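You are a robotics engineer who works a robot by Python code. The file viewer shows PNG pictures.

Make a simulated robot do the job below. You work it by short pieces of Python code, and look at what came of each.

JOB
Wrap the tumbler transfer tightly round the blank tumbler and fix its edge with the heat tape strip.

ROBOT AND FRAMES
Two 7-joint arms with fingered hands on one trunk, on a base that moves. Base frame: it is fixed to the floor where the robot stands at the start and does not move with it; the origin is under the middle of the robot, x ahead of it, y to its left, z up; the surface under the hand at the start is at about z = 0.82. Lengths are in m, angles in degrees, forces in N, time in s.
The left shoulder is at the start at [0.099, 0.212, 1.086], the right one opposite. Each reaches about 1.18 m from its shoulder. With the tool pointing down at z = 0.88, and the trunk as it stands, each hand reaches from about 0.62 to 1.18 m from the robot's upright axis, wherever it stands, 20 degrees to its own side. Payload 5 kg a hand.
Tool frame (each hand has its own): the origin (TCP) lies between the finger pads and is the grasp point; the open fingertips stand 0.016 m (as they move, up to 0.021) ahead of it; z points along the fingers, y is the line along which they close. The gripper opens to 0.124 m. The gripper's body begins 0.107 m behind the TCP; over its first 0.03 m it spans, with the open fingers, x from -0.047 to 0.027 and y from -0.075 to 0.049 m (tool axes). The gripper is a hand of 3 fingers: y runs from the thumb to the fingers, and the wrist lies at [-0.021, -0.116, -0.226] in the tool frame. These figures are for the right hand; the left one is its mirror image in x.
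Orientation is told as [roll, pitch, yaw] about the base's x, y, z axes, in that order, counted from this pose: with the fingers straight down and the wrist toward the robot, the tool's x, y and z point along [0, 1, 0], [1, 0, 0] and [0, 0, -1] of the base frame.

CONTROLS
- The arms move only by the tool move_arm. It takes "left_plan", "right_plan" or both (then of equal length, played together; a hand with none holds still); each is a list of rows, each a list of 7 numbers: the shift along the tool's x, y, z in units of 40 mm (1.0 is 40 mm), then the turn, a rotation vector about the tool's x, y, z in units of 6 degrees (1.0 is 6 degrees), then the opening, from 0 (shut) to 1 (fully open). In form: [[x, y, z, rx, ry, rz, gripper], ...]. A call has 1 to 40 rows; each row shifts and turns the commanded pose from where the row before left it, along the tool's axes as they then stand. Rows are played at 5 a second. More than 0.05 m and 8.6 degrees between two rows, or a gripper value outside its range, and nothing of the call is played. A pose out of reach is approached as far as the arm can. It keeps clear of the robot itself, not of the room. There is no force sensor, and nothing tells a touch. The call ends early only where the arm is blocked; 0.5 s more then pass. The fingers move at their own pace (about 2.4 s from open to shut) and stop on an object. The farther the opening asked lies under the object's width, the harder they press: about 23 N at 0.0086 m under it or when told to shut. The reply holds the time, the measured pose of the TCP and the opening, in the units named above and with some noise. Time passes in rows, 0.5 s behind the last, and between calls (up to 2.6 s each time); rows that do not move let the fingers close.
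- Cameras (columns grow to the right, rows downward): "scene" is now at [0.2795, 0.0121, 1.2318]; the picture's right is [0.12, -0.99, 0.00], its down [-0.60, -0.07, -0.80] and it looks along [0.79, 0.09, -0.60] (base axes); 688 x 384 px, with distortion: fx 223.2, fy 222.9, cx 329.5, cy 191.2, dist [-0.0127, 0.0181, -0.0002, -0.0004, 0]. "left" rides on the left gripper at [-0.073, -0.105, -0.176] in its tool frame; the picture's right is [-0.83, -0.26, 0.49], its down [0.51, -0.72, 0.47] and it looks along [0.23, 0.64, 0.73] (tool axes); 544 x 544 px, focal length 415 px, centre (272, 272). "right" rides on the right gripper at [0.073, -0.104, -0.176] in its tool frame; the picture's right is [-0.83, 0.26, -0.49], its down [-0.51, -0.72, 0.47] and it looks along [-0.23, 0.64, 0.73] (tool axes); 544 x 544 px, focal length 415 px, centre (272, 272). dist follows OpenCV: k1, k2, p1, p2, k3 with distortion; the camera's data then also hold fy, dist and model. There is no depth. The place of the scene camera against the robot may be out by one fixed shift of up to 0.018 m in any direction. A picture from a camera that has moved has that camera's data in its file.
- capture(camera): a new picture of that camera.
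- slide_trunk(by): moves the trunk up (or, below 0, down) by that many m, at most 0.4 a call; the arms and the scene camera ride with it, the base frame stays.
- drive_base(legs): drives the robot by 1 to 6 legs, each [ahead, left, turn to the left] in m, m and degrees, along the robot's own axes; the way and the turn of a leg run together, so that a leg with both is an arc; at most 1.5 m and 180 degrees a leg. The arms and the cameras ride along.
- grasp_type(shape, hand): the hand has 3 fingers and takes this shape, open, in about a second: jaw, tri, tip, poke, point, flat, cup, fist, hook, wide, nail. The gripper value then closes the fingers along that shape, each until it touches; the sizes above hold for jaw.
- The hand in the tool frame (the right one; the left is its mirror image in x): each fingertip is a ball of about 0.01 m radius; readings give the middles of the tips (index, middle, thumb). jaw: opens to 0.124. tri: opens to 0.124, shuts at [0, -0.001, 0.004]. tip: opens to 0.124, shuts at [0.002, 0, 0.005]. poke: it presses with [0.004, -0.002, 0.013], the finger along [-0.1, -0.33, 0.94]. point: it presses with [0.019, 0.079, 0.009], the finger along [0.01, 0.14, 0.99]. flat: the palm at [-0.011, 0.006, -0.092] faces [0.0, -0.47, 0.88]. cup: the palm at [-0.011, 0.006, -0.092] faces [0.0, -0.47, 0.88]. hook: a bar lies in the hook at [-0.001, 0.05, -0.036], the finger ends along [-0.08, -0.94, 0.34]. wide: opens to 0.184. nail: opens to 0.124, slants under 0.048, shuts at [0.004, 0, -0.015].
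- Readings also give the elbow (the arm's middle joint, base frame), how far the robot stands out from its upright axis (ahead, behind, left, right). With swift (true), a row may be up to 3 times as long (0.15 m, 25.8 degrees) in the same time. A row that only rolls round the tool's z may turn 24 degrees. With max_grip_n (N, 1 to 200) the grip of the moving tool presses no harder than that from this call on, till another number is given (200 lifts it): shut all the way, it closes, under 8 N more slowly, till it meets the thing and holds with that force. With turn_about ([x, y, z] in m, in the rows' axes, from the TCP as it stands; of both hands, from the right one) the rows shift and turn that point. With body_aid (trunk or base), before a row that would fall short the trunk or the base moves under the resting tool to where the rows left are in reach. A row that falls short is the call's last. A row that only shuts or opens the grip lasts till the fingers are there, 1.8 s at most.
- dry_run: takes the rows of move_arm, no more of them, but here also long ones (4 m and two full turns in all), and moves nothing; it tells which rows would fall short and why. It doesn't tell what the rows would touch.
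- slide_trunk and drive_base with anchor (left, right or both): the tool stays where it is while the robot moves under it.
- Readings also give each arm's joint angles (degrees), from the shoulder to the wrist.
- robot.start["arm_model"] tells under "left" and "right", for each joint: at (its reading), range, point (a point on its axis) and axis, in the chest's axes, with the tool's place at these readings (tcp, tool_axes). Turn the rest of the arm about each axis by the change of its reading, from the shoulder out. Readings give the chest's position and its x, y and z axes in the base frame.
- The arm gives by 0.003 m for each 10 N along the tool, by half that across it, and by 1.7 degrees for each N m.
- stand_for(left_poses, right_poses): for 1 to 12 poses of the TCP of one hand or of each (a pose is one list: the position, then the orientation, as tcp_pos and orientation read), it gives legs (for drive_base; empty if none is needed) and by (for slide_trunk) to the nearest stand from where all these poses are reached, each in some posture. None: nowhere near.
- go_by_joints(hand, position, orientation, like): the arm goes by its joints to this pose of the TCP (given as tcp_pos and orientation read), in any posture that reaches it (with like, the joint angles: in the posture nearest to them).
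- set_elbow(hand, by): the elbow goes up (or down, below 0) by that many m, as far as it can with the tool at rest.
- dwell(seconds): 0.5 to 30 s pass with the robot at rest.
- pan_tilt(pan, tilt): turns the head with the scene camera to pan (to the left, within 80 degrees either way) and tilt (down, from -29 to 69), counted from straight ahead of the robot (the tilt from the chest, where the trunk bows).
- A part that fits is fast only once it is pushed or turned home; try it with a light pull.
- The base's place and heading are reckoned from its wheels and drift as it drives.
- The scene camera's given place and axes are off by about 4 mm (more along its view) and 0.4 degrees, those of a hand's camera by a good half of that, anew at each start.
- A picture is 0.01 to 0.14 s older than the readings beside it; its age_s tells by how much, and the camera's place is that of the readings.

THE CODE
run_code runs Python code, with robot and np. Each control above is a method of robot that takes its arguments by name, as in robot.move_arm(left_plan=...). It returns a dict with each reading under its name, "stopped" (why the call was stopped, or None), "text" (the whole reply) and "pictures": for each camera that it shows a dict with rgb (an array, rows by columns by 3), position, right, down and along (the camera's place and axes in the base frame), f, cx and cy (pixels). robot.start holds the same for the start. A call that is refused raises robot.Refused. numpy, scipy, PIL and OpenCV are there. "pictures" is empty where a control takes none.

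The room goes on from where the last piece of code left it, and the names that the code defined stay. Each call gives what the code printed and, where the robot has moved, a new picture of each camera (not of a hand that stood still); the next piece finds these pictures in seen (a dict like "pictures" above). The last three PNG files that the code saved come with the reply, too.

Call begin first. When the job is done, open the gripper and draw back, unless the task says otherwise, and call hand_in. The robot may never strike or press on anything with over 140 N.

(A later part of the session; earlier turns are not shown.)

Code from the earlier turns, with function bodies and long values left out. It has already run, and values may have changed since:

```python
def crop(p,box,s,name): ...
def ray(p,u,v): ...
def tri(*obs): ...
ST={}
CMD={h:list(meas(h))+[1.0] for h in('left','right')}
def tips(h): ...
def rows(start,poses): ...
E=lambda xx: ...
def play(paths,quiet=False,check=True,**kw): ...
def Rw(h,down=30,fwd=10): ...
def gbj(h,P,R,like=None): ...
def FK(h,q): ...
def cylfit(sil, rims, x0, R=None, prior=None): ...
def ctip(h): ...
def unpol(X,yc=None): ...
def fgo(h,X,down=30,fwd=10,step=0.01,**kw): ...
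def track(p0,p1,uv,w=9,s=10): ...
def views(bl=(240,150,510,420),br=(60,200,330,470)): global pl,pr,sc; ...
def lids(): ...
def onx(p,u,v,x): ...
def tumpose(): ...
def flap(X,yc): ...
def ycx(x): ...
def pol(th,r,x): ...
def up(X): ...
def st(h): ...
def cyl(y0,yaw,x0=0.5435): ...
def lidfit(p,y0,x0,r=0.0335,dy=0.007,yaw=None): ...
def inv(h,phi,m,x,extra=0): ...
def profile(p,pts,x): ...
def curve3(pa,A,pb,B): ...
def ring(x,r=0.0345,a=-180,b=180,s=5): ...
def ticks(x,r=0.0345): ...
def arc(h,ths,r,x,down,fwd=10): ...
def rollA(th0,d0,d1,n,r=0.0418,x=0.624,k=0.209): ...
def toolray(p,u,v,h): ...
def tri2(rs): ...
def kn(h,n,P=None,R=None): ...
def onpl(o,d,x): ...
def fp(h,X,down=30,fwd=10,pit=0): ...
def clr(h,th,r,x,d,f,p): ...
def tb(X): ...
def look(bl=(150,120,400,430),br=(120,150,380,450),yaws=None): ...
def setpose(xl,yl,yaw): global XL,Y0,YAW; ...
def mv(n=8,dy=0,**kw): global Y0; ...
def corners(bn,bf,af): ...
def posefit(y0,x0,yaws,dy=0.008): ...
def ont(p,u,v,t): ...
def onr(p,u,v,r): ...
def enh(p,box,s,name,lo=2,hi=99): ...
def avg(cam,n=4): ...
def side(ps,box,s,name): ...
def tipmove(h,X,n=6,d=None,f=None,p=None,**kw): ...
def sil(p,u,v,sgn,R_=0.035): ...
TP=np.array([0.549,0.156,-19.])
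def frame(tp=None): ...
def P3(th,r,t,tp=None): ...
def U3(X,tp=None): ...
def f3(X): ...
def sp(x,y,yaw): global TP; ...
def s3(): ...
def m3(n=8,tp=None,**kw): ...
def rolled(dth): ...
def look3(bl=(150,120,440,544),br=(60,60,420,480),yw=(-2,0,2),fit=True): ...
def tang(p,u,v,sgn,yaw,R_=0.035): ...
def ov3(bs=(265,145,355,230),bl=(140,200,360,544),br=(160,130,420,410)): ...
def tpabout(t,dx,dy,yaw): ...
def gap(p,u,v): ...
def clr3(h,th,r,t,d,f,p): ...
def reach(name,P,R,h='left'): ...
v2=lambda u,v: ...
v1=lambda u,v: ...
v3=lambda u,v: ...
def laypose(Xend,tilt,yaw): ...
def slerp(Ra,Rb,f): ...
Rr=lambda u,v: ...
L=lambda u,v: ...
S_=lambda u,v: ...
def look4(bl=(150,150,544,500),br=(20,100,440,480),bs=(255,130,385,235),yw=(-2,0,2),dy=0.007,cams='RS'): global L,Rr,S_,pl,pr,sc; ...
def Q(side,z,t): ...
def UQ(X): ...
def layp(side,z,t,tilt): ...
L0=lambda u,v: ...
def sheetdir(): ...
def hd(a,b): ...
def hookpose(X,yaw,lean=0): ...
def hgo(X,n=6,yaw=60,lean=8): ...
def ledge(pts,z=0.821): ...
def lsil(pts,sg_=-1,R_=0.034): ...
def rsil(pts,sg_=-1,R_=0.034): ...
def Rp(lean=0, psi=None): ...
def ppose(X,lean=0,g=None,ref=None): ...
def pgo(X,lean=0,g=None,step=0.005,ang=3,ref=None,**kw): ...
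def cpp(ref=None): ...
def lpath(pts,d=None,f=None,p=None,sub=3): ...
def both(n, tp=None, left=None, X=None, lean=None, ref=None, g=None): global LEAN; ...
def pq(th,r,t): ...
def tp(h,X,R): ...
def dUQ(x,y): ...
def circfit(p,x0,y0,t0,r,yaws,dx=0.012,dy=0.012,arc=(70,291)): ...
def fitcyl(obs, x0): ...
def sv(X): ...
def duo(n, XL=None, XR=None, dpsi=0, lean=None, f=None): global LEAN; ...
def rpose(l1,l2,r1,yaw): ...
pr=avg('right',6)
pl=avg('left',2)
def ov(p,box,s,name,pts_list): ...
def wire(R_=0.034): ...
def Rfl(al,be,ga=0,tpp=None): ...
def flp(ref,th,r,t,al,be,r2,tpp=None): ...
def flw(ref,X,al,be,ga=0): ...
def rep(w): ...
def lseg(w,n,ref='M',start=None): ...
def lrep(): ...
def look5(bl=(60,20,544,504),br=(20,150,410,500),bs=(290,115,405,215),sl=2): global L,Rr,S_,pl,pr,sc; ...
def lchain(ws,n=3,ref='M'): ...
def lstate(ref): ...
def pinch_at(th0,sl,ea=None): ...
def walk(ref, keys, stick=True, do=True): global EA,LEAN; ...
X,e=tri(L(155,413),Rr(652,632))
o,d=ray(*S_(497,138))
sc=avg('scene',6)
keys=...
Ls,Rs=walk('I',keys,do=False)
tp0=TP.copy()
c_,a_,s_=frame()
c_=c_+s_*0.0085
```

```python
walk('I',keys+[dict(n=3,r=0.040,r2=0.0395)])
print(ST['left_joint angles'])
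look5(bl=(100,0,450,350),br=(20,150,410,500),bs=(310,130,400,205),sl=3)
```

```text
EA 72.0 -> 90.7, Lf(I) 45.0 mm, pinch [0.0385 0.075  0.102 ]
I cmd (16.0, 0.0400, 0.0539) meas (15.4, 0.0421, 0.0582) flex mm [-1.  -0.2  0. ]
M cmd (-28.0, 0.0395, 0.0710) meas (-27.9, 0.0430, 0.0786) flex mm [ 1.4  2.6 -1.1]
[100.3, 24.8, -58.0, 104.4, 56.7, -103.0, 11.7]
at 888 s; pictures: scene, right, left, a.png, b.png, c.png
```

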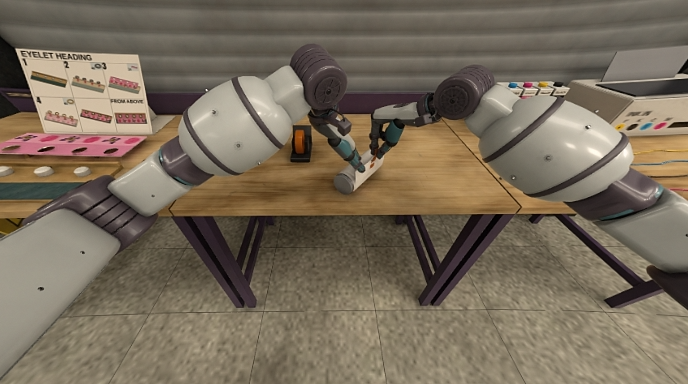

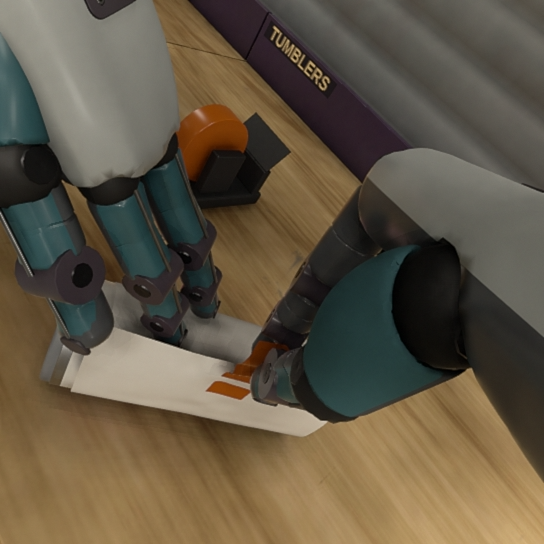

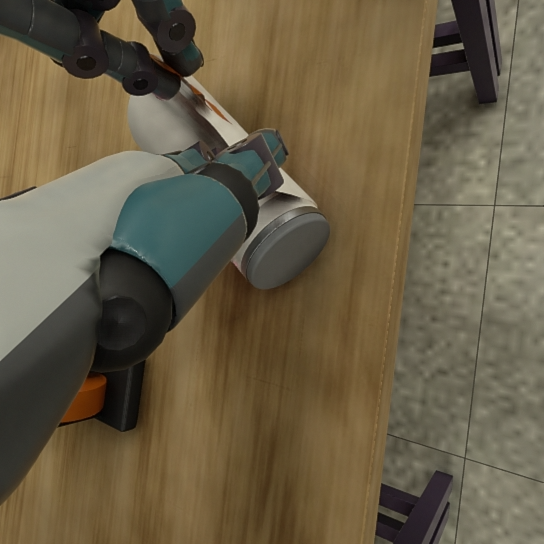

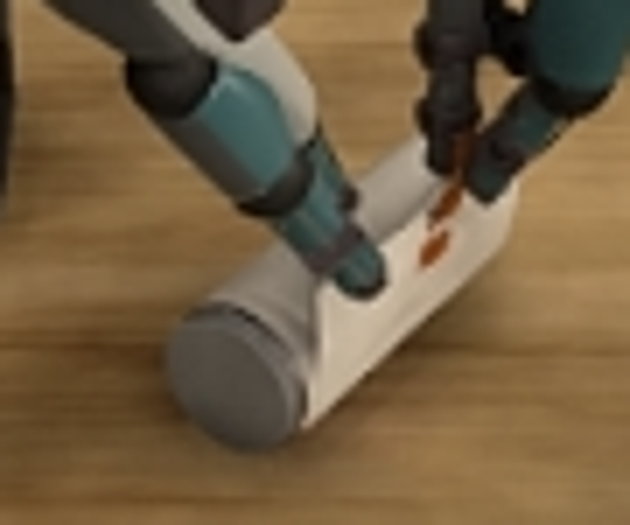

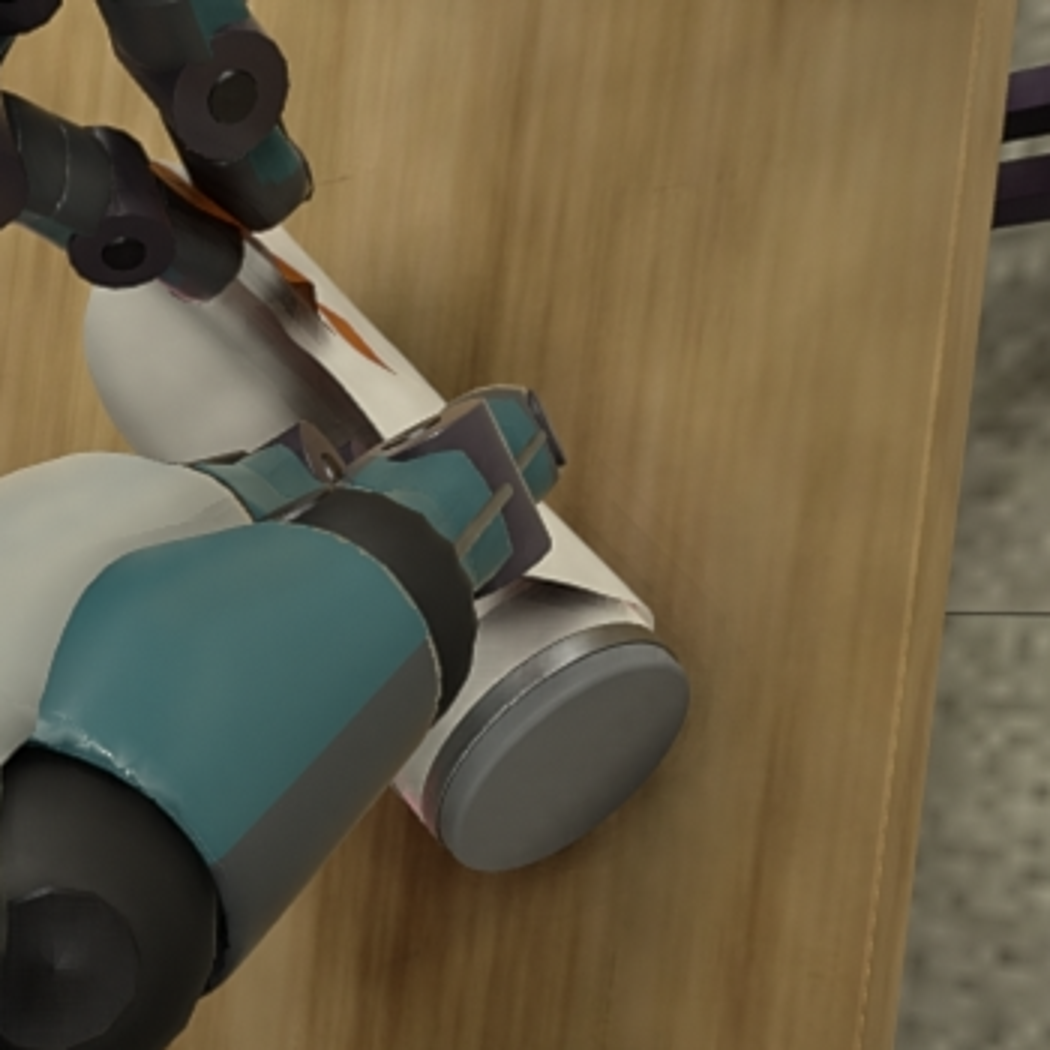

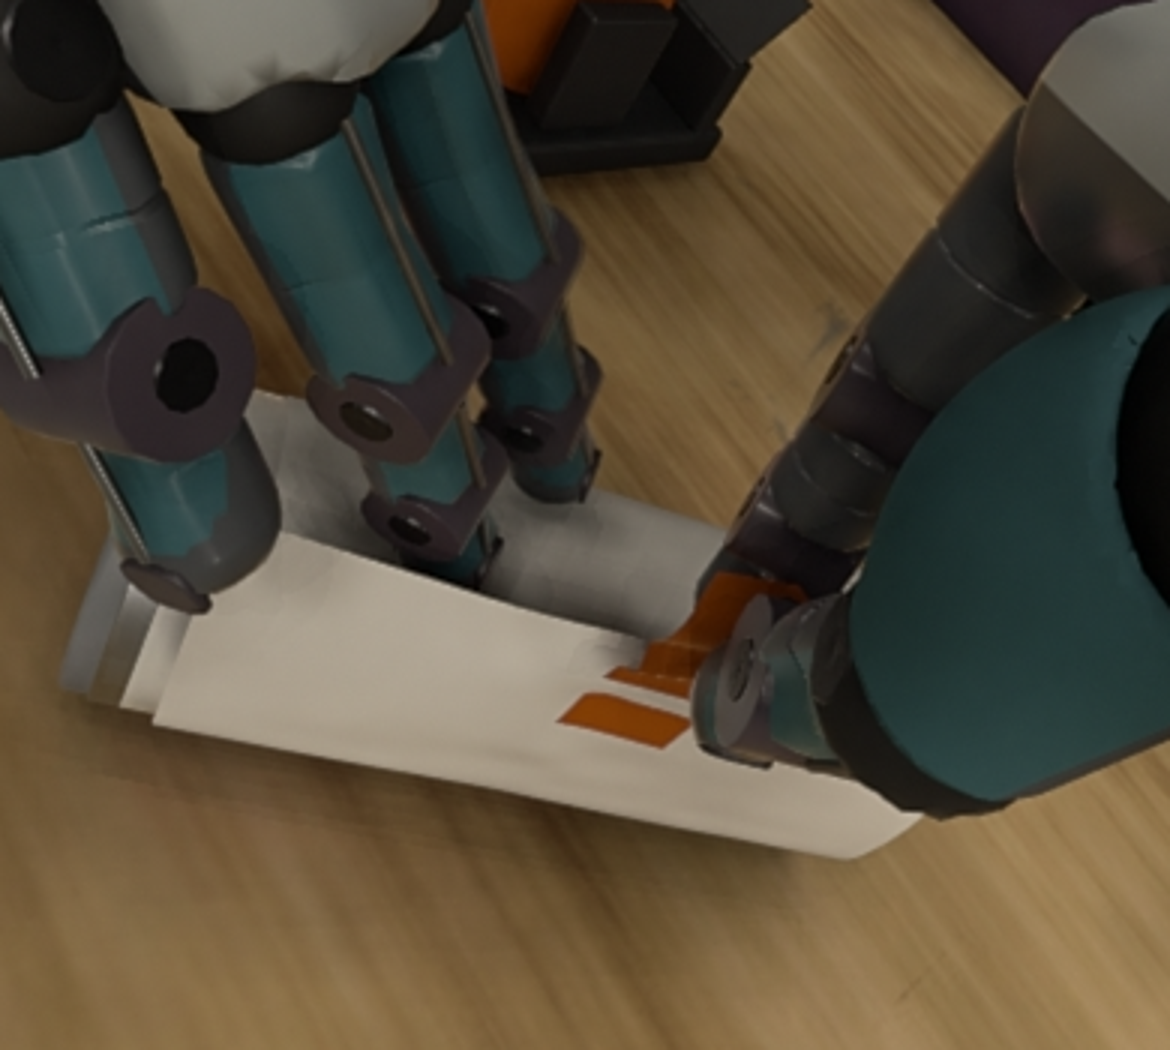

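```python
print(TP)
print('body right',rsil([(124,708),(152,713)],1))
print('A left sil',rsil([(262,393),(720,527)],R_=0.0345))
print('B right sil',rsil([(158,724),(500,786)],1,0.0345),rsil([(500,786),(845,857)],1,0.0345))
print('L left',lsil([(392,785),(432,830)],-1,0.0345),lsil([(100,392),(130,443)],-1,0.0345))
print('L right',lsil([(650,608),(290,238)],1,0.0345))
print('L',circfit(pl,TP[0],TP[1],0,0.031,[-38],dx=0.008,dy=0.008,arc=(60,300)))
X,e=tri(L(527,578),Rr(240,520));print('B near corner',UQ(X),e)
print(lstate('M'))
```

```text
[  0.6449   0.0437 -37.9   ]
body right (-38.0, '(side -0.0022 z 0.8548 t 0.0134)', '(side -0.0022 z 0.8548 t 0.0186)')
A left sil (-38.8, '(side -0.0008 z 0.8548 t 0.0196)', '(side 0.0010 z 0.8548 t 0.1290)')
B right sil (-38.5, '(side -0.0007 z 0.8548 t 0.0202)', '(side 0.0000 z 0.8548 t 0.0913)') (-39.8, '(side 0.0000 z 0.8548 t 0.0913)', '(side 0.0029 z 0.8548 t 0.1807)')
L left (144.9, '(side -0.0057 z 0.8548 t 0.0316)', '(side -0.0049 z 0.8548 t 0.0156)') (135.2, '(side 0.0001 z 0.8548 t 0.1931)', '(side -0.0026 z 0.8548 t 0.1706)')
L right (-39.2, '(side -0.0024 z 0.8548 t 0.0195)', '(side 0.0012 z 0.8548 t 0.1829)')
L (np.float64(0.139), np.float64(0.6501), np.float64(0.0453), -38)
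B near corner (side 0.0257 z 0.9018 t 0.0186) [0.0027, 0.0027]
{'th': np.float64(-28.044299834551587), 'r': np.float64(0.039499999999999987), 't': np.float64(0.07096299931385153), 'al': np.float64(60.00000000000001), 'be': np.float64(47.999999999999865), 'r2': np.float64(0.04000000000000006)}
at 888 s; pictures: none, as the robot has not moved
```

```python
c_,a_,s_=frame();c_=c_-s_*0.0023+a_*0.001;sp(c_[0],c_[1],-39.1);EA=88.0
print(lstate('M'),UQ(cpp()))
keys=[dict(n=2,r=0.0392,r2=0.047,th=-24),dict(n=4,th=-12,al=48,r2=0.048,B=(92,0.005,0.102)),dict(n=12,th=-6,al=0,be=47,B=(91,0.004,0.102)),dict(n=3,r=0.040,r2=0.040)]
Ls,Rs=walk('M',keys,do=False)
for w in Ls[1::4]+[Ls[-1]]: rep(w)
walk('M',keys)
print(ST['left_joint angles'],[UQ(x) for x in tips('right')])
look5(bl=(100,0,400,300),br=(20,150,410,500),bs=(310,130,400,205),sl=3)
```

```text
{'th': np.float64(-26.96031483047262), 'r': np.float64(0.039112834694360145), 't': np.float64(0.06960689933872487), 'al': np.float64(61.20000000000001), 'be': np.float64(47.999999999999865), 'r2': np.float64(0.04034414937909404)} (side 0.0387 z 0.9298 t 0.1018)
EA 88.0 -> 116.1, Lf(M) 73.5 mm, pinch [0.0355 0.0585 0.102 ]
I(20.1, 0.0481, 0.0543) M(-19.2, 0.0379, 0.0702) T(27.3, 0.1011, 0.0122) f [ 0.12  0.63 -0.76] wr (side -0.0409 z 1.1756 t -0.0700) cam (side 0.0466 z 1.1222 t -0.1010) (array([ 100.,   23.,  -54.,   98.,   66., -105.,   10.]), np.float64(0.0), np.float64(0.0))
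I(32.7, 0.0534, 0.0478) M(5.6, 0.0385, 0.0704) T(30.7, 0.0996, -0.0023) f [ 0.22  0.63 -0.75] wr (side -0.0385 z 1.1736 t -0.0753) cam (side 0.0360 z 1.1129 t -0.1223) (array([ 101.,   25.,  -56.,   99.,   65., -101.,   -3.]), np.float64(0.0), np.float64(0.0))
I(27.8, 0.0528, 0.0428) M(10.1, 0.0392, 0.0711) T(18.9, 0.0948, -0.0099) f [ 0.4   0.52 -0.75] wr (side -0.0821 z 1.1759 t -0.0471) cam (side -0.0216 z 1.1193 t -0.1149) (array([ 102.,   23.,  -55.,   91.,   71., -101.,  -23.]), np.float64(0.0), np.float64(0.0))
I(21.7, 0.0515, 0.0398) M(14.3, 0.0401, 0.0717) T(6.2, 0.0924, -0.0115) f [ 0.54  0.37 -0.76] wr (side -0.1117 z 1.1766 t -0.0108) cam (side -0.0714 z 1.1226 t -0.0939) (array([ 104.,   20.,  -54.,   82.,   74., -103.,  -43.]), np.float64(0.0), np.float64(0.0))
I(15.0, 0.0495, 0.0387) M(18.2, 0.0410, 0.0719) T(-6.4, 0.0920, -0.0085) f [ 0.63  0.21 -0.75] wr (side -0.1284 z 1.1757 t 0.0242) cam (side -0.1121 z 1.1213 t -0.0664) (array([ 106.,   17.,  -55.,   74.,   76., -104.,  -63.]), np.float64(0.0), np.float64(0.0))
I(17.7, 0.0418, 0.0353) M(17.7, 0.0418, 0.0697) T(-8.4, 0.0706, -0.0215) f [ 0.63  0.4  -0.67] wr (side -0.1284 z 1.1548 t -0.0489) cam (side -0.1122 z 1.0788 t -0.1225) (array([100.,  25., -53.,  88.,  74., -91., -62.]), np.float64(0.0), np.float64(0.0))
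EA 88.0 -> 116.1, Lf(M) 73.5 mm, pinch [0.0355 0.0585 0.102 ]
I cmd (-6.0, 0.0400, 0.0353) meas (-6.0, 0.0442, 0.0388) flex mm [ 0.5 -0.2 -0.8]
M cmd (-6.0, 0.0400, 0.0697) meas (-6.1, 0.0434, 0.0729) flex mm [ 0.   0.1 -0.1]
[102.9, 26.0, -57.2, 87.8, 75.9, -88.0, -60.7] ['(side 0.0299 z 0.9159 t 0.1013)', '(side 0.0566 z 0.9866 t 0.1155)', '(side 0.0473 z 0.9120 t 0.1039)']
at 892 s; pictures: scene, right, left, a.png, b.png, c.png
```

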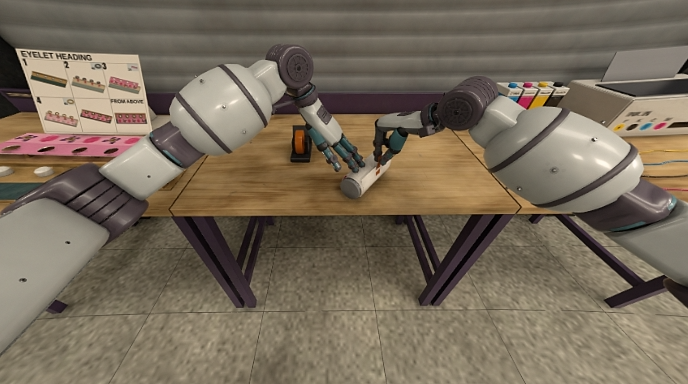

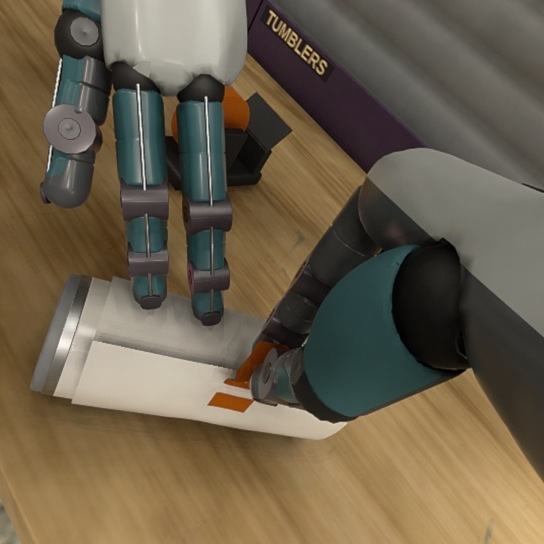

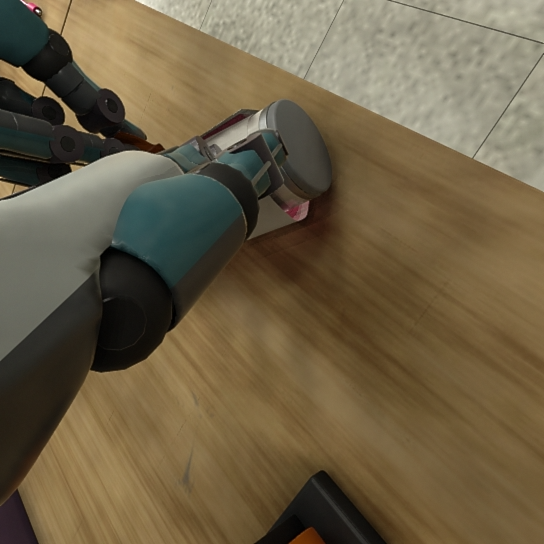

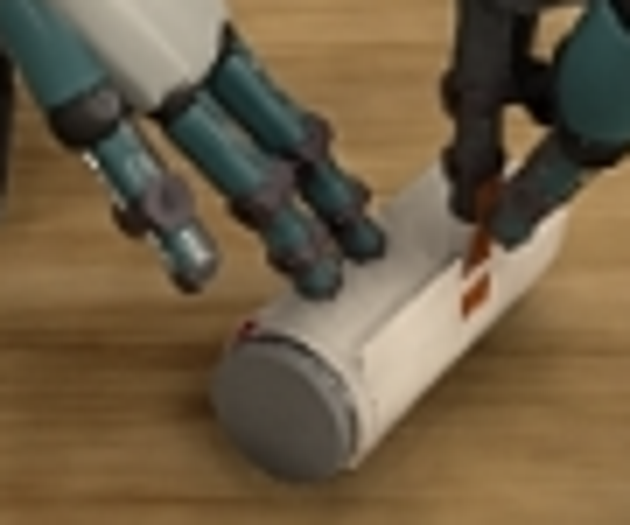

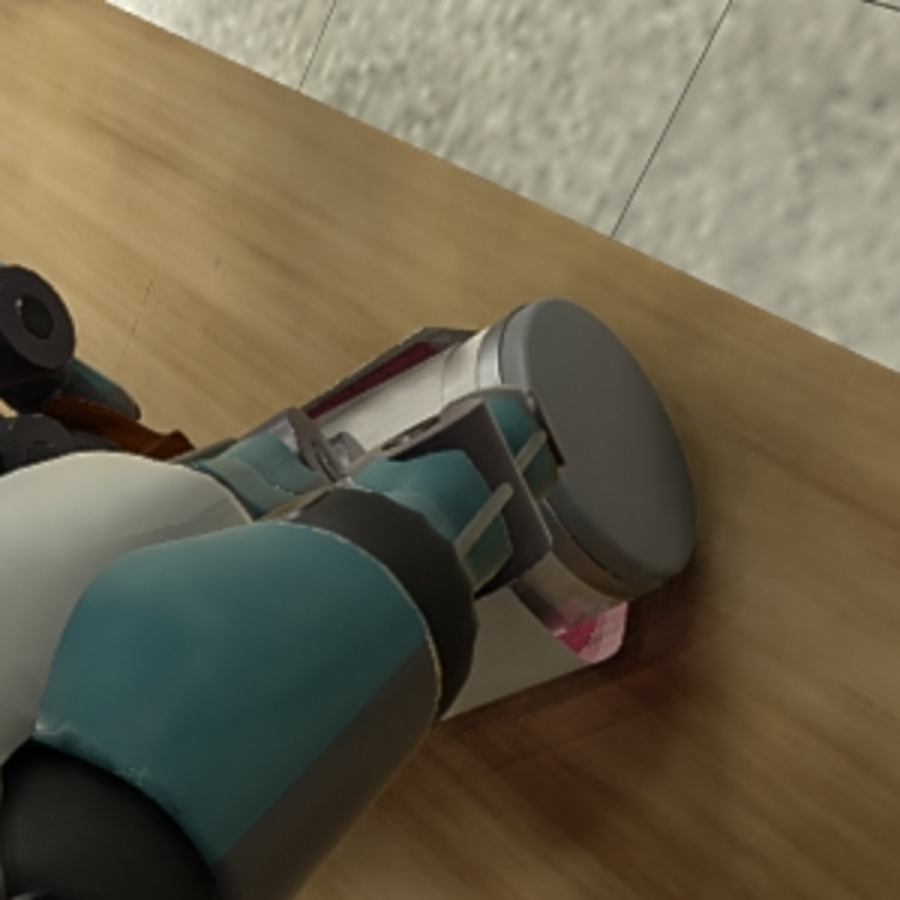

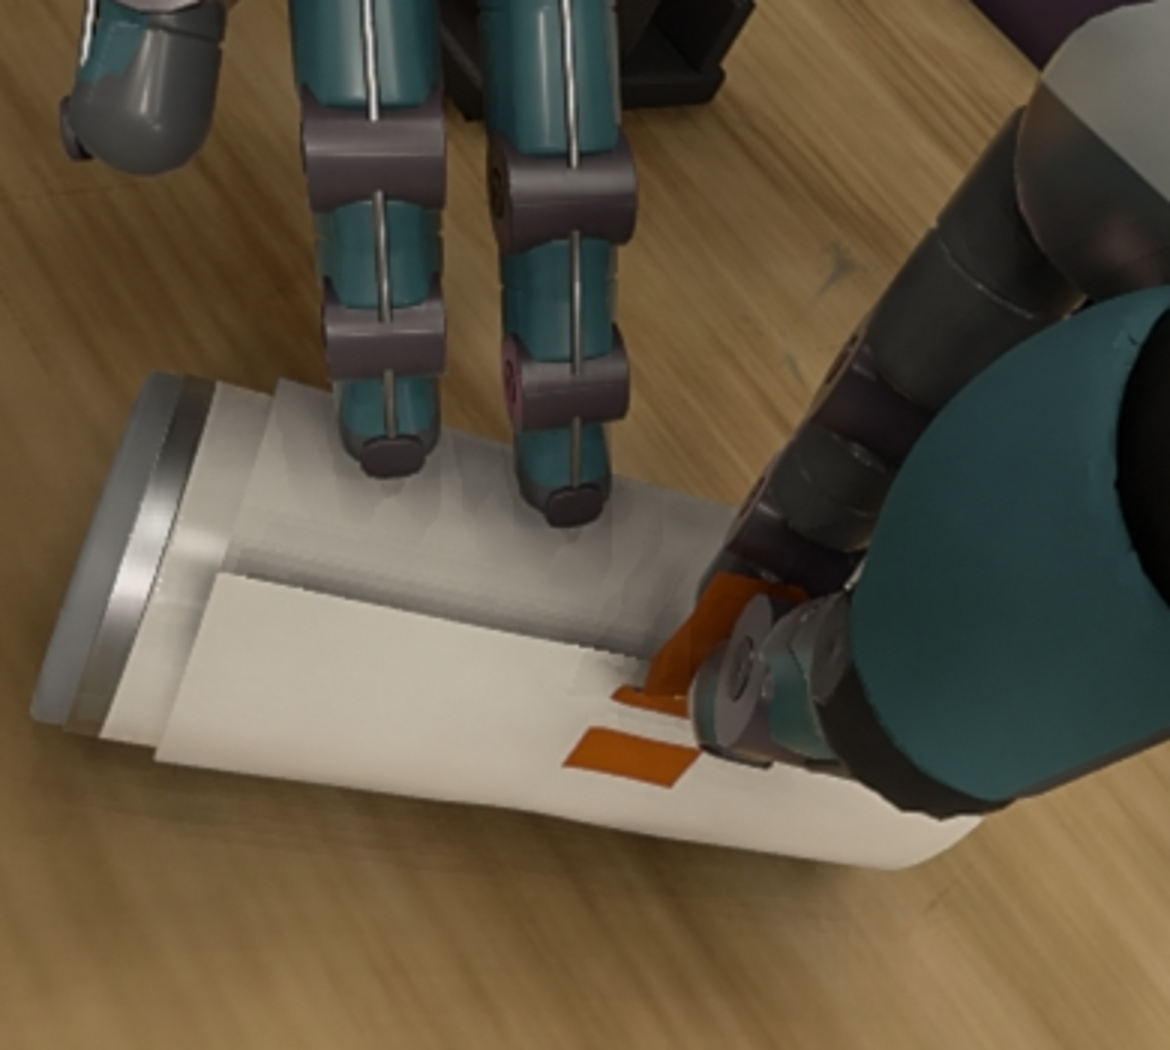

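```python
print(TP)
print('body',rsil([(219,383),(270,395)]),rsil([(102,736),(155,746)],1))
print('A left sil',rsil([(283,379),(730,507)],R_=0.0345))
print('B right sil',rsil([(160,763),(500,810)],1,0.0345),rsil([(500,810),(890,868)],1,0.0345))
print('L left bulge',lsil([(445,719),(595,664)],-1,0.0345),'body',lsil([(565,628),(635,598)],-1))
print('L right',lsil([(480,332),(505,315)],1))
print('L',circfit(pl,TP[0],TP[1],0,0.031,[-39],dx=0.009,dy=0.009,arc=(60,300)))
print('S',circfit(sc,TP[0],TP[1],0,0.032,[-39],dx=0.009,dy=0.009,arc=(60,300)))
X,e=tri(L(427,327),Rr(220,573));print('B near corner',UQ(X),e)
ov(pr,(20,230,400,470),3,'c.png',wire())
```

```text
[  0.6365   0.0318 -39.1   ]
body (-35.7, '(side 0.0089 z 0.8548 t 0.0088)', '(side 0.0083 z 0.8548 t 0.0184)') (-41.0, '(side 0.0086 z 0.8548 t 0.0089)', '(side 0.0089 z 0.8548 t 0.0180)')
A left sil (-39.1, '(side 0.0041 z 0.8548 t 0.0199)', '(side 0.0041 z 0.8548 t 0.1214)')
B right sil (-37.6, '(side 0.0114 z 0.8548 t 0.0196)', '(side 0.0097 z 0.8548 t 0.0848)') (-38.3, '(side 0.0097 z 0.8548 t 0.0848)', '(side 0.0083 z 0.8548 t 0.1811)')
L left bulge (137.5, '(side -0.0001 z 0.8548 t 0.0705)', '(side -0.0029 z 0.8548 t 0.0229)') body (139.2, '(side 0.0081 z 0.8548 t 0.0294)', '(side 0.0074 z 0.8548 t 0.0091)')
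L right (141.1, '(side 0.0081 z 0.8548 t 0.0131)', '(side 0.0082 z 0.8548 t 0.0058)')
L (np.float64(0.137), np.float64(0.6293), np.float64(0.0288), -39)
S (np.float64(0.065), np.float64(0.6293), np.float64(0.0276), -39)
B near corner (side 0.0330 z 0.8896 t 0.0171) [0.0002, 0.0002]
at 892 s; pictures: c.png
```

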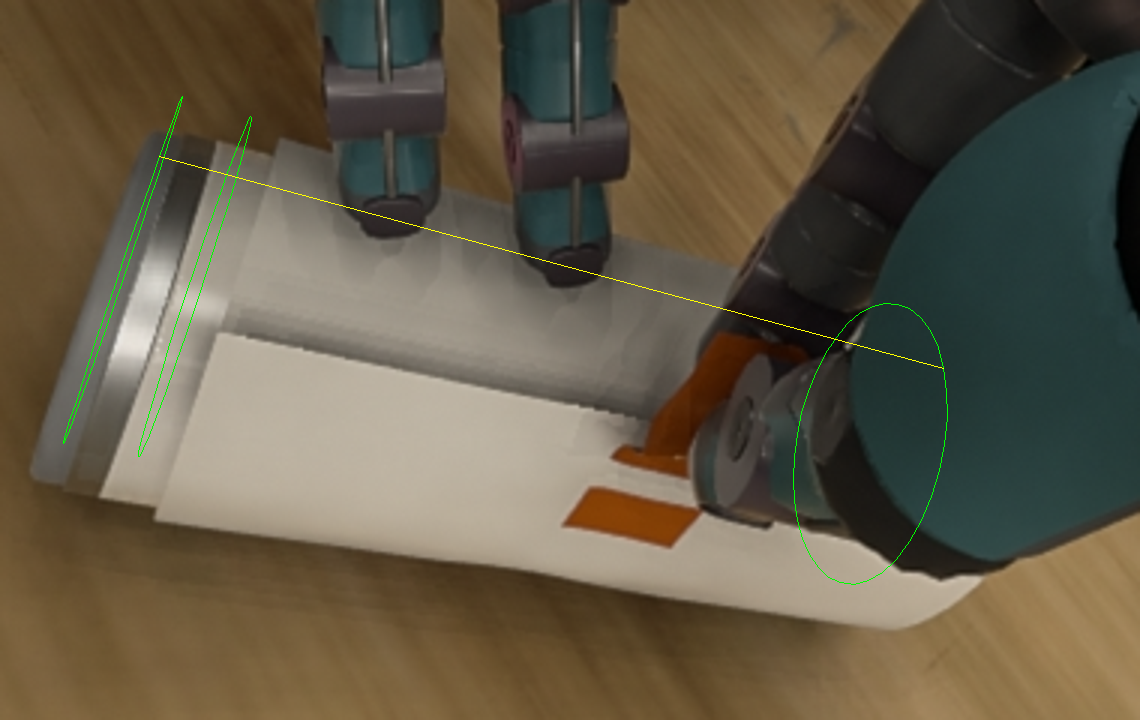

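```python
c_,a_,s_=frame();c_=c_+s_*0.0085-a_*0.0035;sp(c_[0],c_[1],-38.4);EA=117.0
S=lstate('M');print(S,UQ(cpp()))
walk('M',[dict(n=2,r=0.0408,r2=0.0408,al=0,P=(0.029,0.0615,0.104),stick=False),dict(n=6,th=0,r=0.0405,r2=0.0405,P=(0.031,0.0605,0.104),stick=False)])
print([UQ(x) for x in tips('right')])
look5(bl=(100,0,400,300),br=(20,200,410,500),bs=(310,130,400,205),sl=3)
```

```text
{'th': np.float64(-16.503235101354612), 'r': np.float64(0.04149011517371049), 't': np.float64(0.0733357233571215), 'al': np.float64(-0.7000000000000071), 'be': np.float64(46.99999999999987), 'r2': np.float64(0.041611318280146324)} (side 0.0283 z 0.9133 t 0.1052)
EA 117.0 -> 117.0, Lf(M) 70.5 mm, pinch [0.031  0.0605 0.104 ]
I cmd (-0.0, 0.0405, 0.0390) meas (-1.4, 0.0446, 0.0430) flex mm [ 0.5 -0.2 -0.8]
M cmd (0.0, 0.0405, 0.0733) meas (-2.3, 0.0439, 0.0769) flex mm [-0.1 -0.6  0.1]
['(side 0.0255 z 0.9174 t 0.1046)', '(side 0.0524 z 0.9880 t 0.1190)', '(side 0.0430 z 0.9135 t 0.1072)']
at 894 s; pictures: scene, left, a.png, b.png, c.png
```

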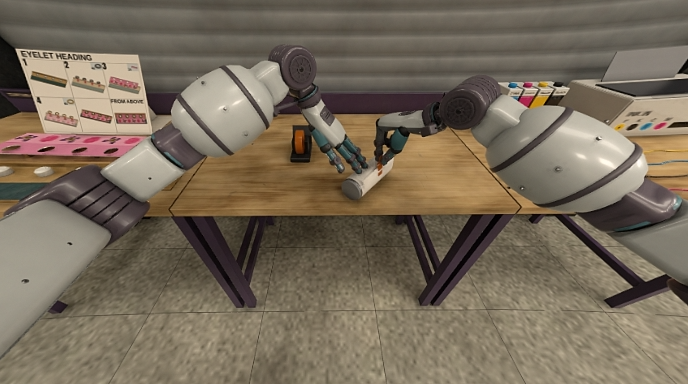

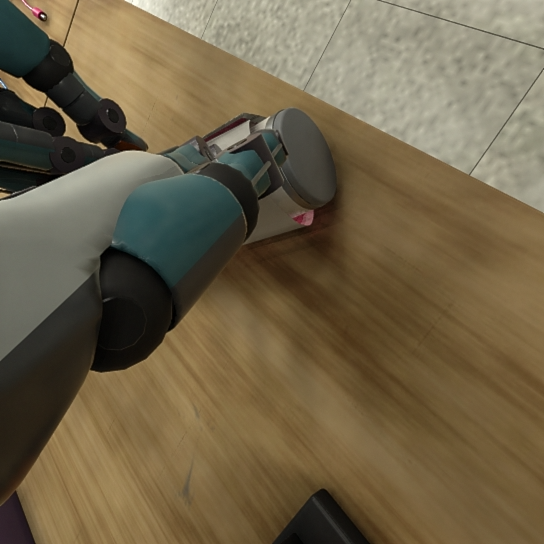

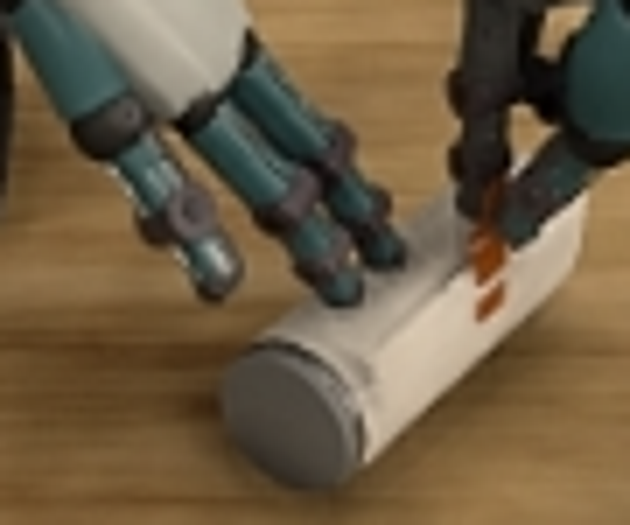

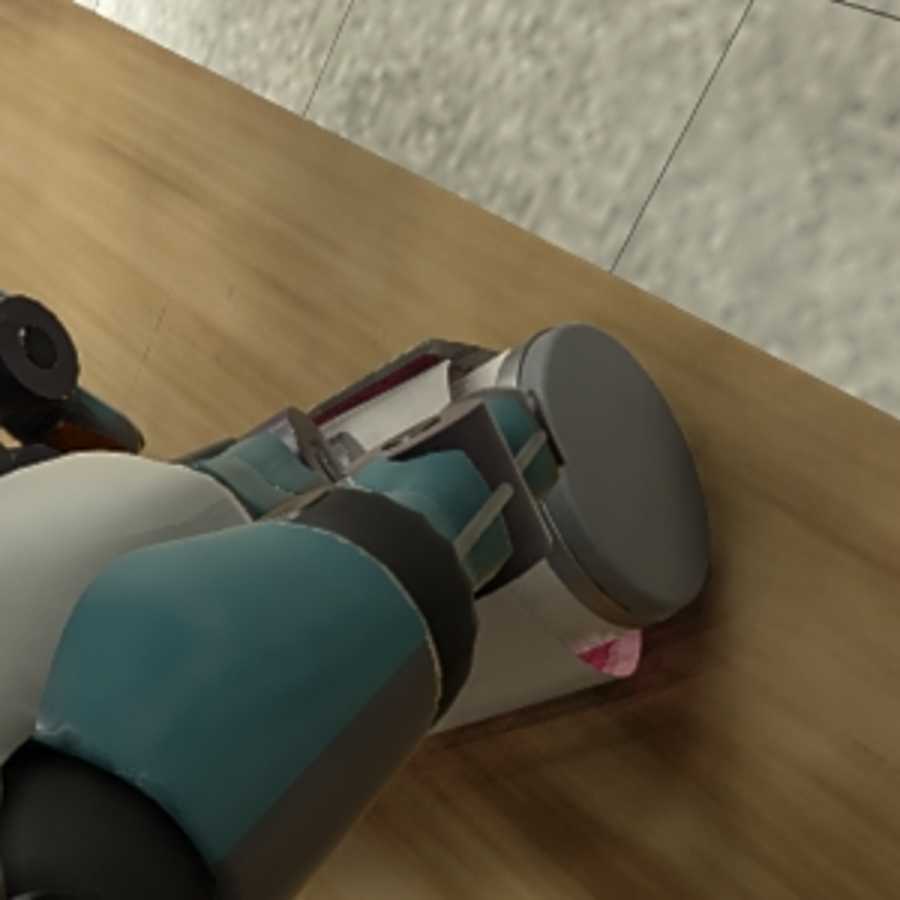

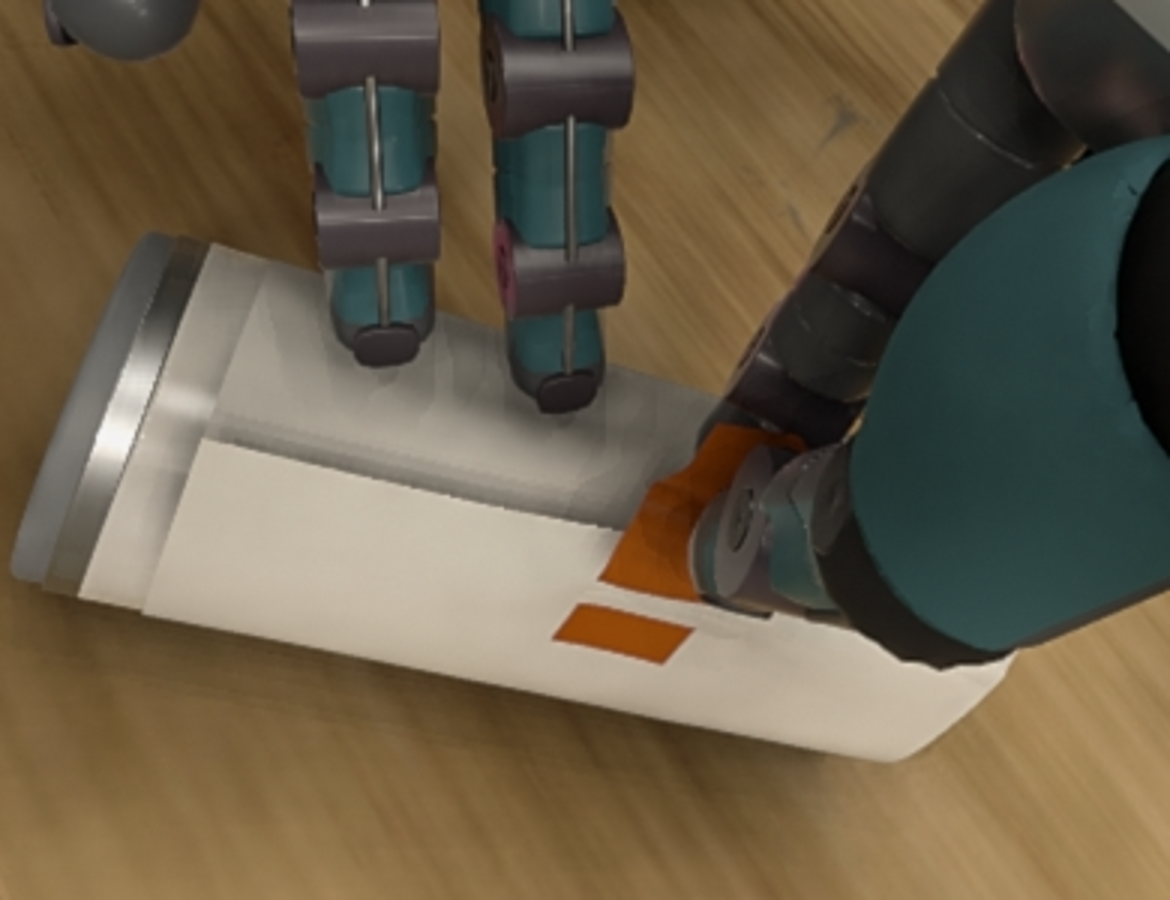

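```python
print(TP)
print('body',rsil([(213,244),(264,260)]),rsil([(80,596),(140,609)],1))
print('A left sil',rsil([(272,262),(718,396)],R_=0.0345))
print('B right sil',rsil([(146,614),(500,685)],1,0.0345),rsil([(500,685),(885,760)],1,0.0345))
print('L left bulge',lsil([(432,733),(620,678)],-1,0.0345),'body',lsil([(582,652),(640,628)],-1))
print('L',circfit(pl,TP[0],TP[1],0,0.031,[-39],dx=0.009,dy=0.009,arc=(60,300)))
X,e=tri(L(433,338),Rr(205,437));print('B near corner',UQ(X),e)
crop(pl,(215,85,345,240),7,'a.png')
```

```text
[  0.6284   0.0274 -38.4   ]
body (-41.2, '(side 0.0051 z 0.8548 t 0.0117)', '(side 0.0056 z 0.8548 t 0.0214)') (-41.8, '(side 0.0045 z 0.8548 t 0.0092)', '(side 0.0051 z 0.8548 t 0.0194)')
A left sil (-40.4, '(side 0.0062 z 0.8548 t 0.0229)', '(side 0.0097 z 0.8548 t 0.1219)')
B right sil (-40.9, '(side 0.0054 z 0.8548 t 0.0206)', '(side 0.0084 z 0.8548 t 0.0883)') (-40.7, '(side 0.0084 z 0.8548 t 0.0883)', '(side 0.0120 z 0.8548 t 0.1808)')
L left bulge (135.3, '(side 0.0031 z 0.8548 t 0.0807)', '(side -0.0034 z 0.8548 t 0.0218)') body (139.9, '(side 0.0059 z 0.8548 t 0.0309)', '(side 0.0054 z 0.8548 t 0.0143)')
L (np.float64(0.123), np.float64(0.6236), np.float64(0.0232), -39)
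B near corner (side 0.0320 z 0.8937 t 0.0185) [0.0002, 0.0002]
at 894 s; pictures: a.png
```

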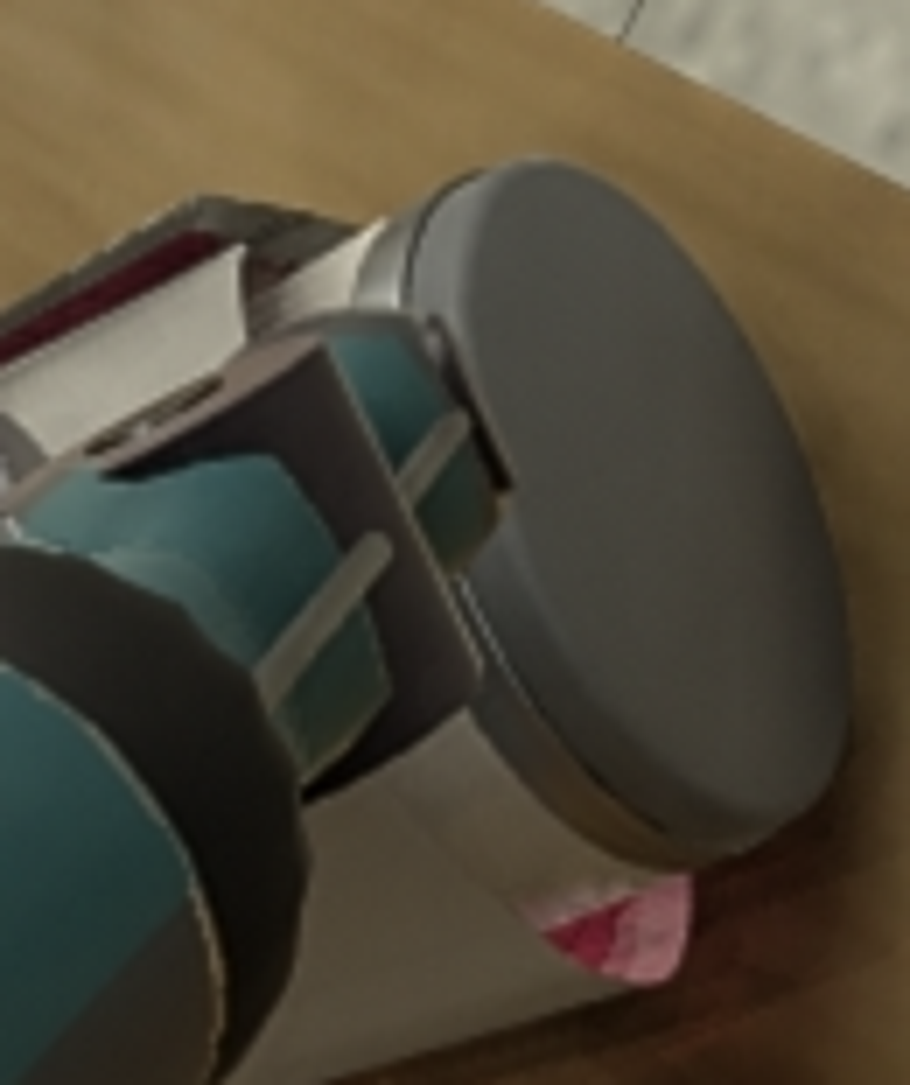

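```python
c_,a_,s_=frame();c_=c_+s_*0.0046-a_*0.001;sp(c_[0],c_[1],-40.7);EA=112.0;LTP=0.022
S=lstate('M');print(S,UQ(cpp()),pinch_at(78,0),pinch_at(95,0.001),pinch_at(112,0.002))
walk('M',[dict(n=4,r=0.0412,r2=0.0412,B=(95,0.001,0.103),stick=False),dict(n=4,B=(112,0.002,0.103),stick=False)])
print([UQ(x) for x in tips('right')])
look5(bl=(100,0,400,300),br=(20,200,410,500),bs=(310,130,400,205),sl=3)
```

```text
{'th': np.float64(-10.60020647441178), 'r': np.float64(0.04120314459010801), 't': np.float64(0.07409123188956403), 'al': np.float64(2.3000000000000145), 'be': np.float64(46.99999999999987), 'r2': np.float64(0.040971890524921485)} (side 0.0222 z 0.9153 t 0.1060) (np.float64(0.022361389692577185), np.float64(0.060733767656192726)) (np.float64(0.039946139969778006), np.float64(0.06074336217237794)) (np.float64(0.059420323864709426), np.float64(0.054973845315167386))
EA 112.0 -> 112.0, Lf(M) 73.8 mm, pinch [0.0594 0.055  0.103 ]
I cmd (-8.7, 0.0412, 0.0398) meas (-8.4, 0.0442, 0.0437) flex mm [ 0.1  0.4 -0.6]
M cmd (-10.6, 0.0412, 0.0741) meas (-6.5, 0.0453, 0.0780) flex mm [-0.4  2.3 -3. ]
['(side 0.0553 z 0.9125 t 0.1031)', '(side 0.0820 z 0.9832 t 0.1175)', '(side 0.0728 z 0.9086 t 0.1057)']
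at 896 s; pictures: scene, right, left, a.png, b.png, c.png
```

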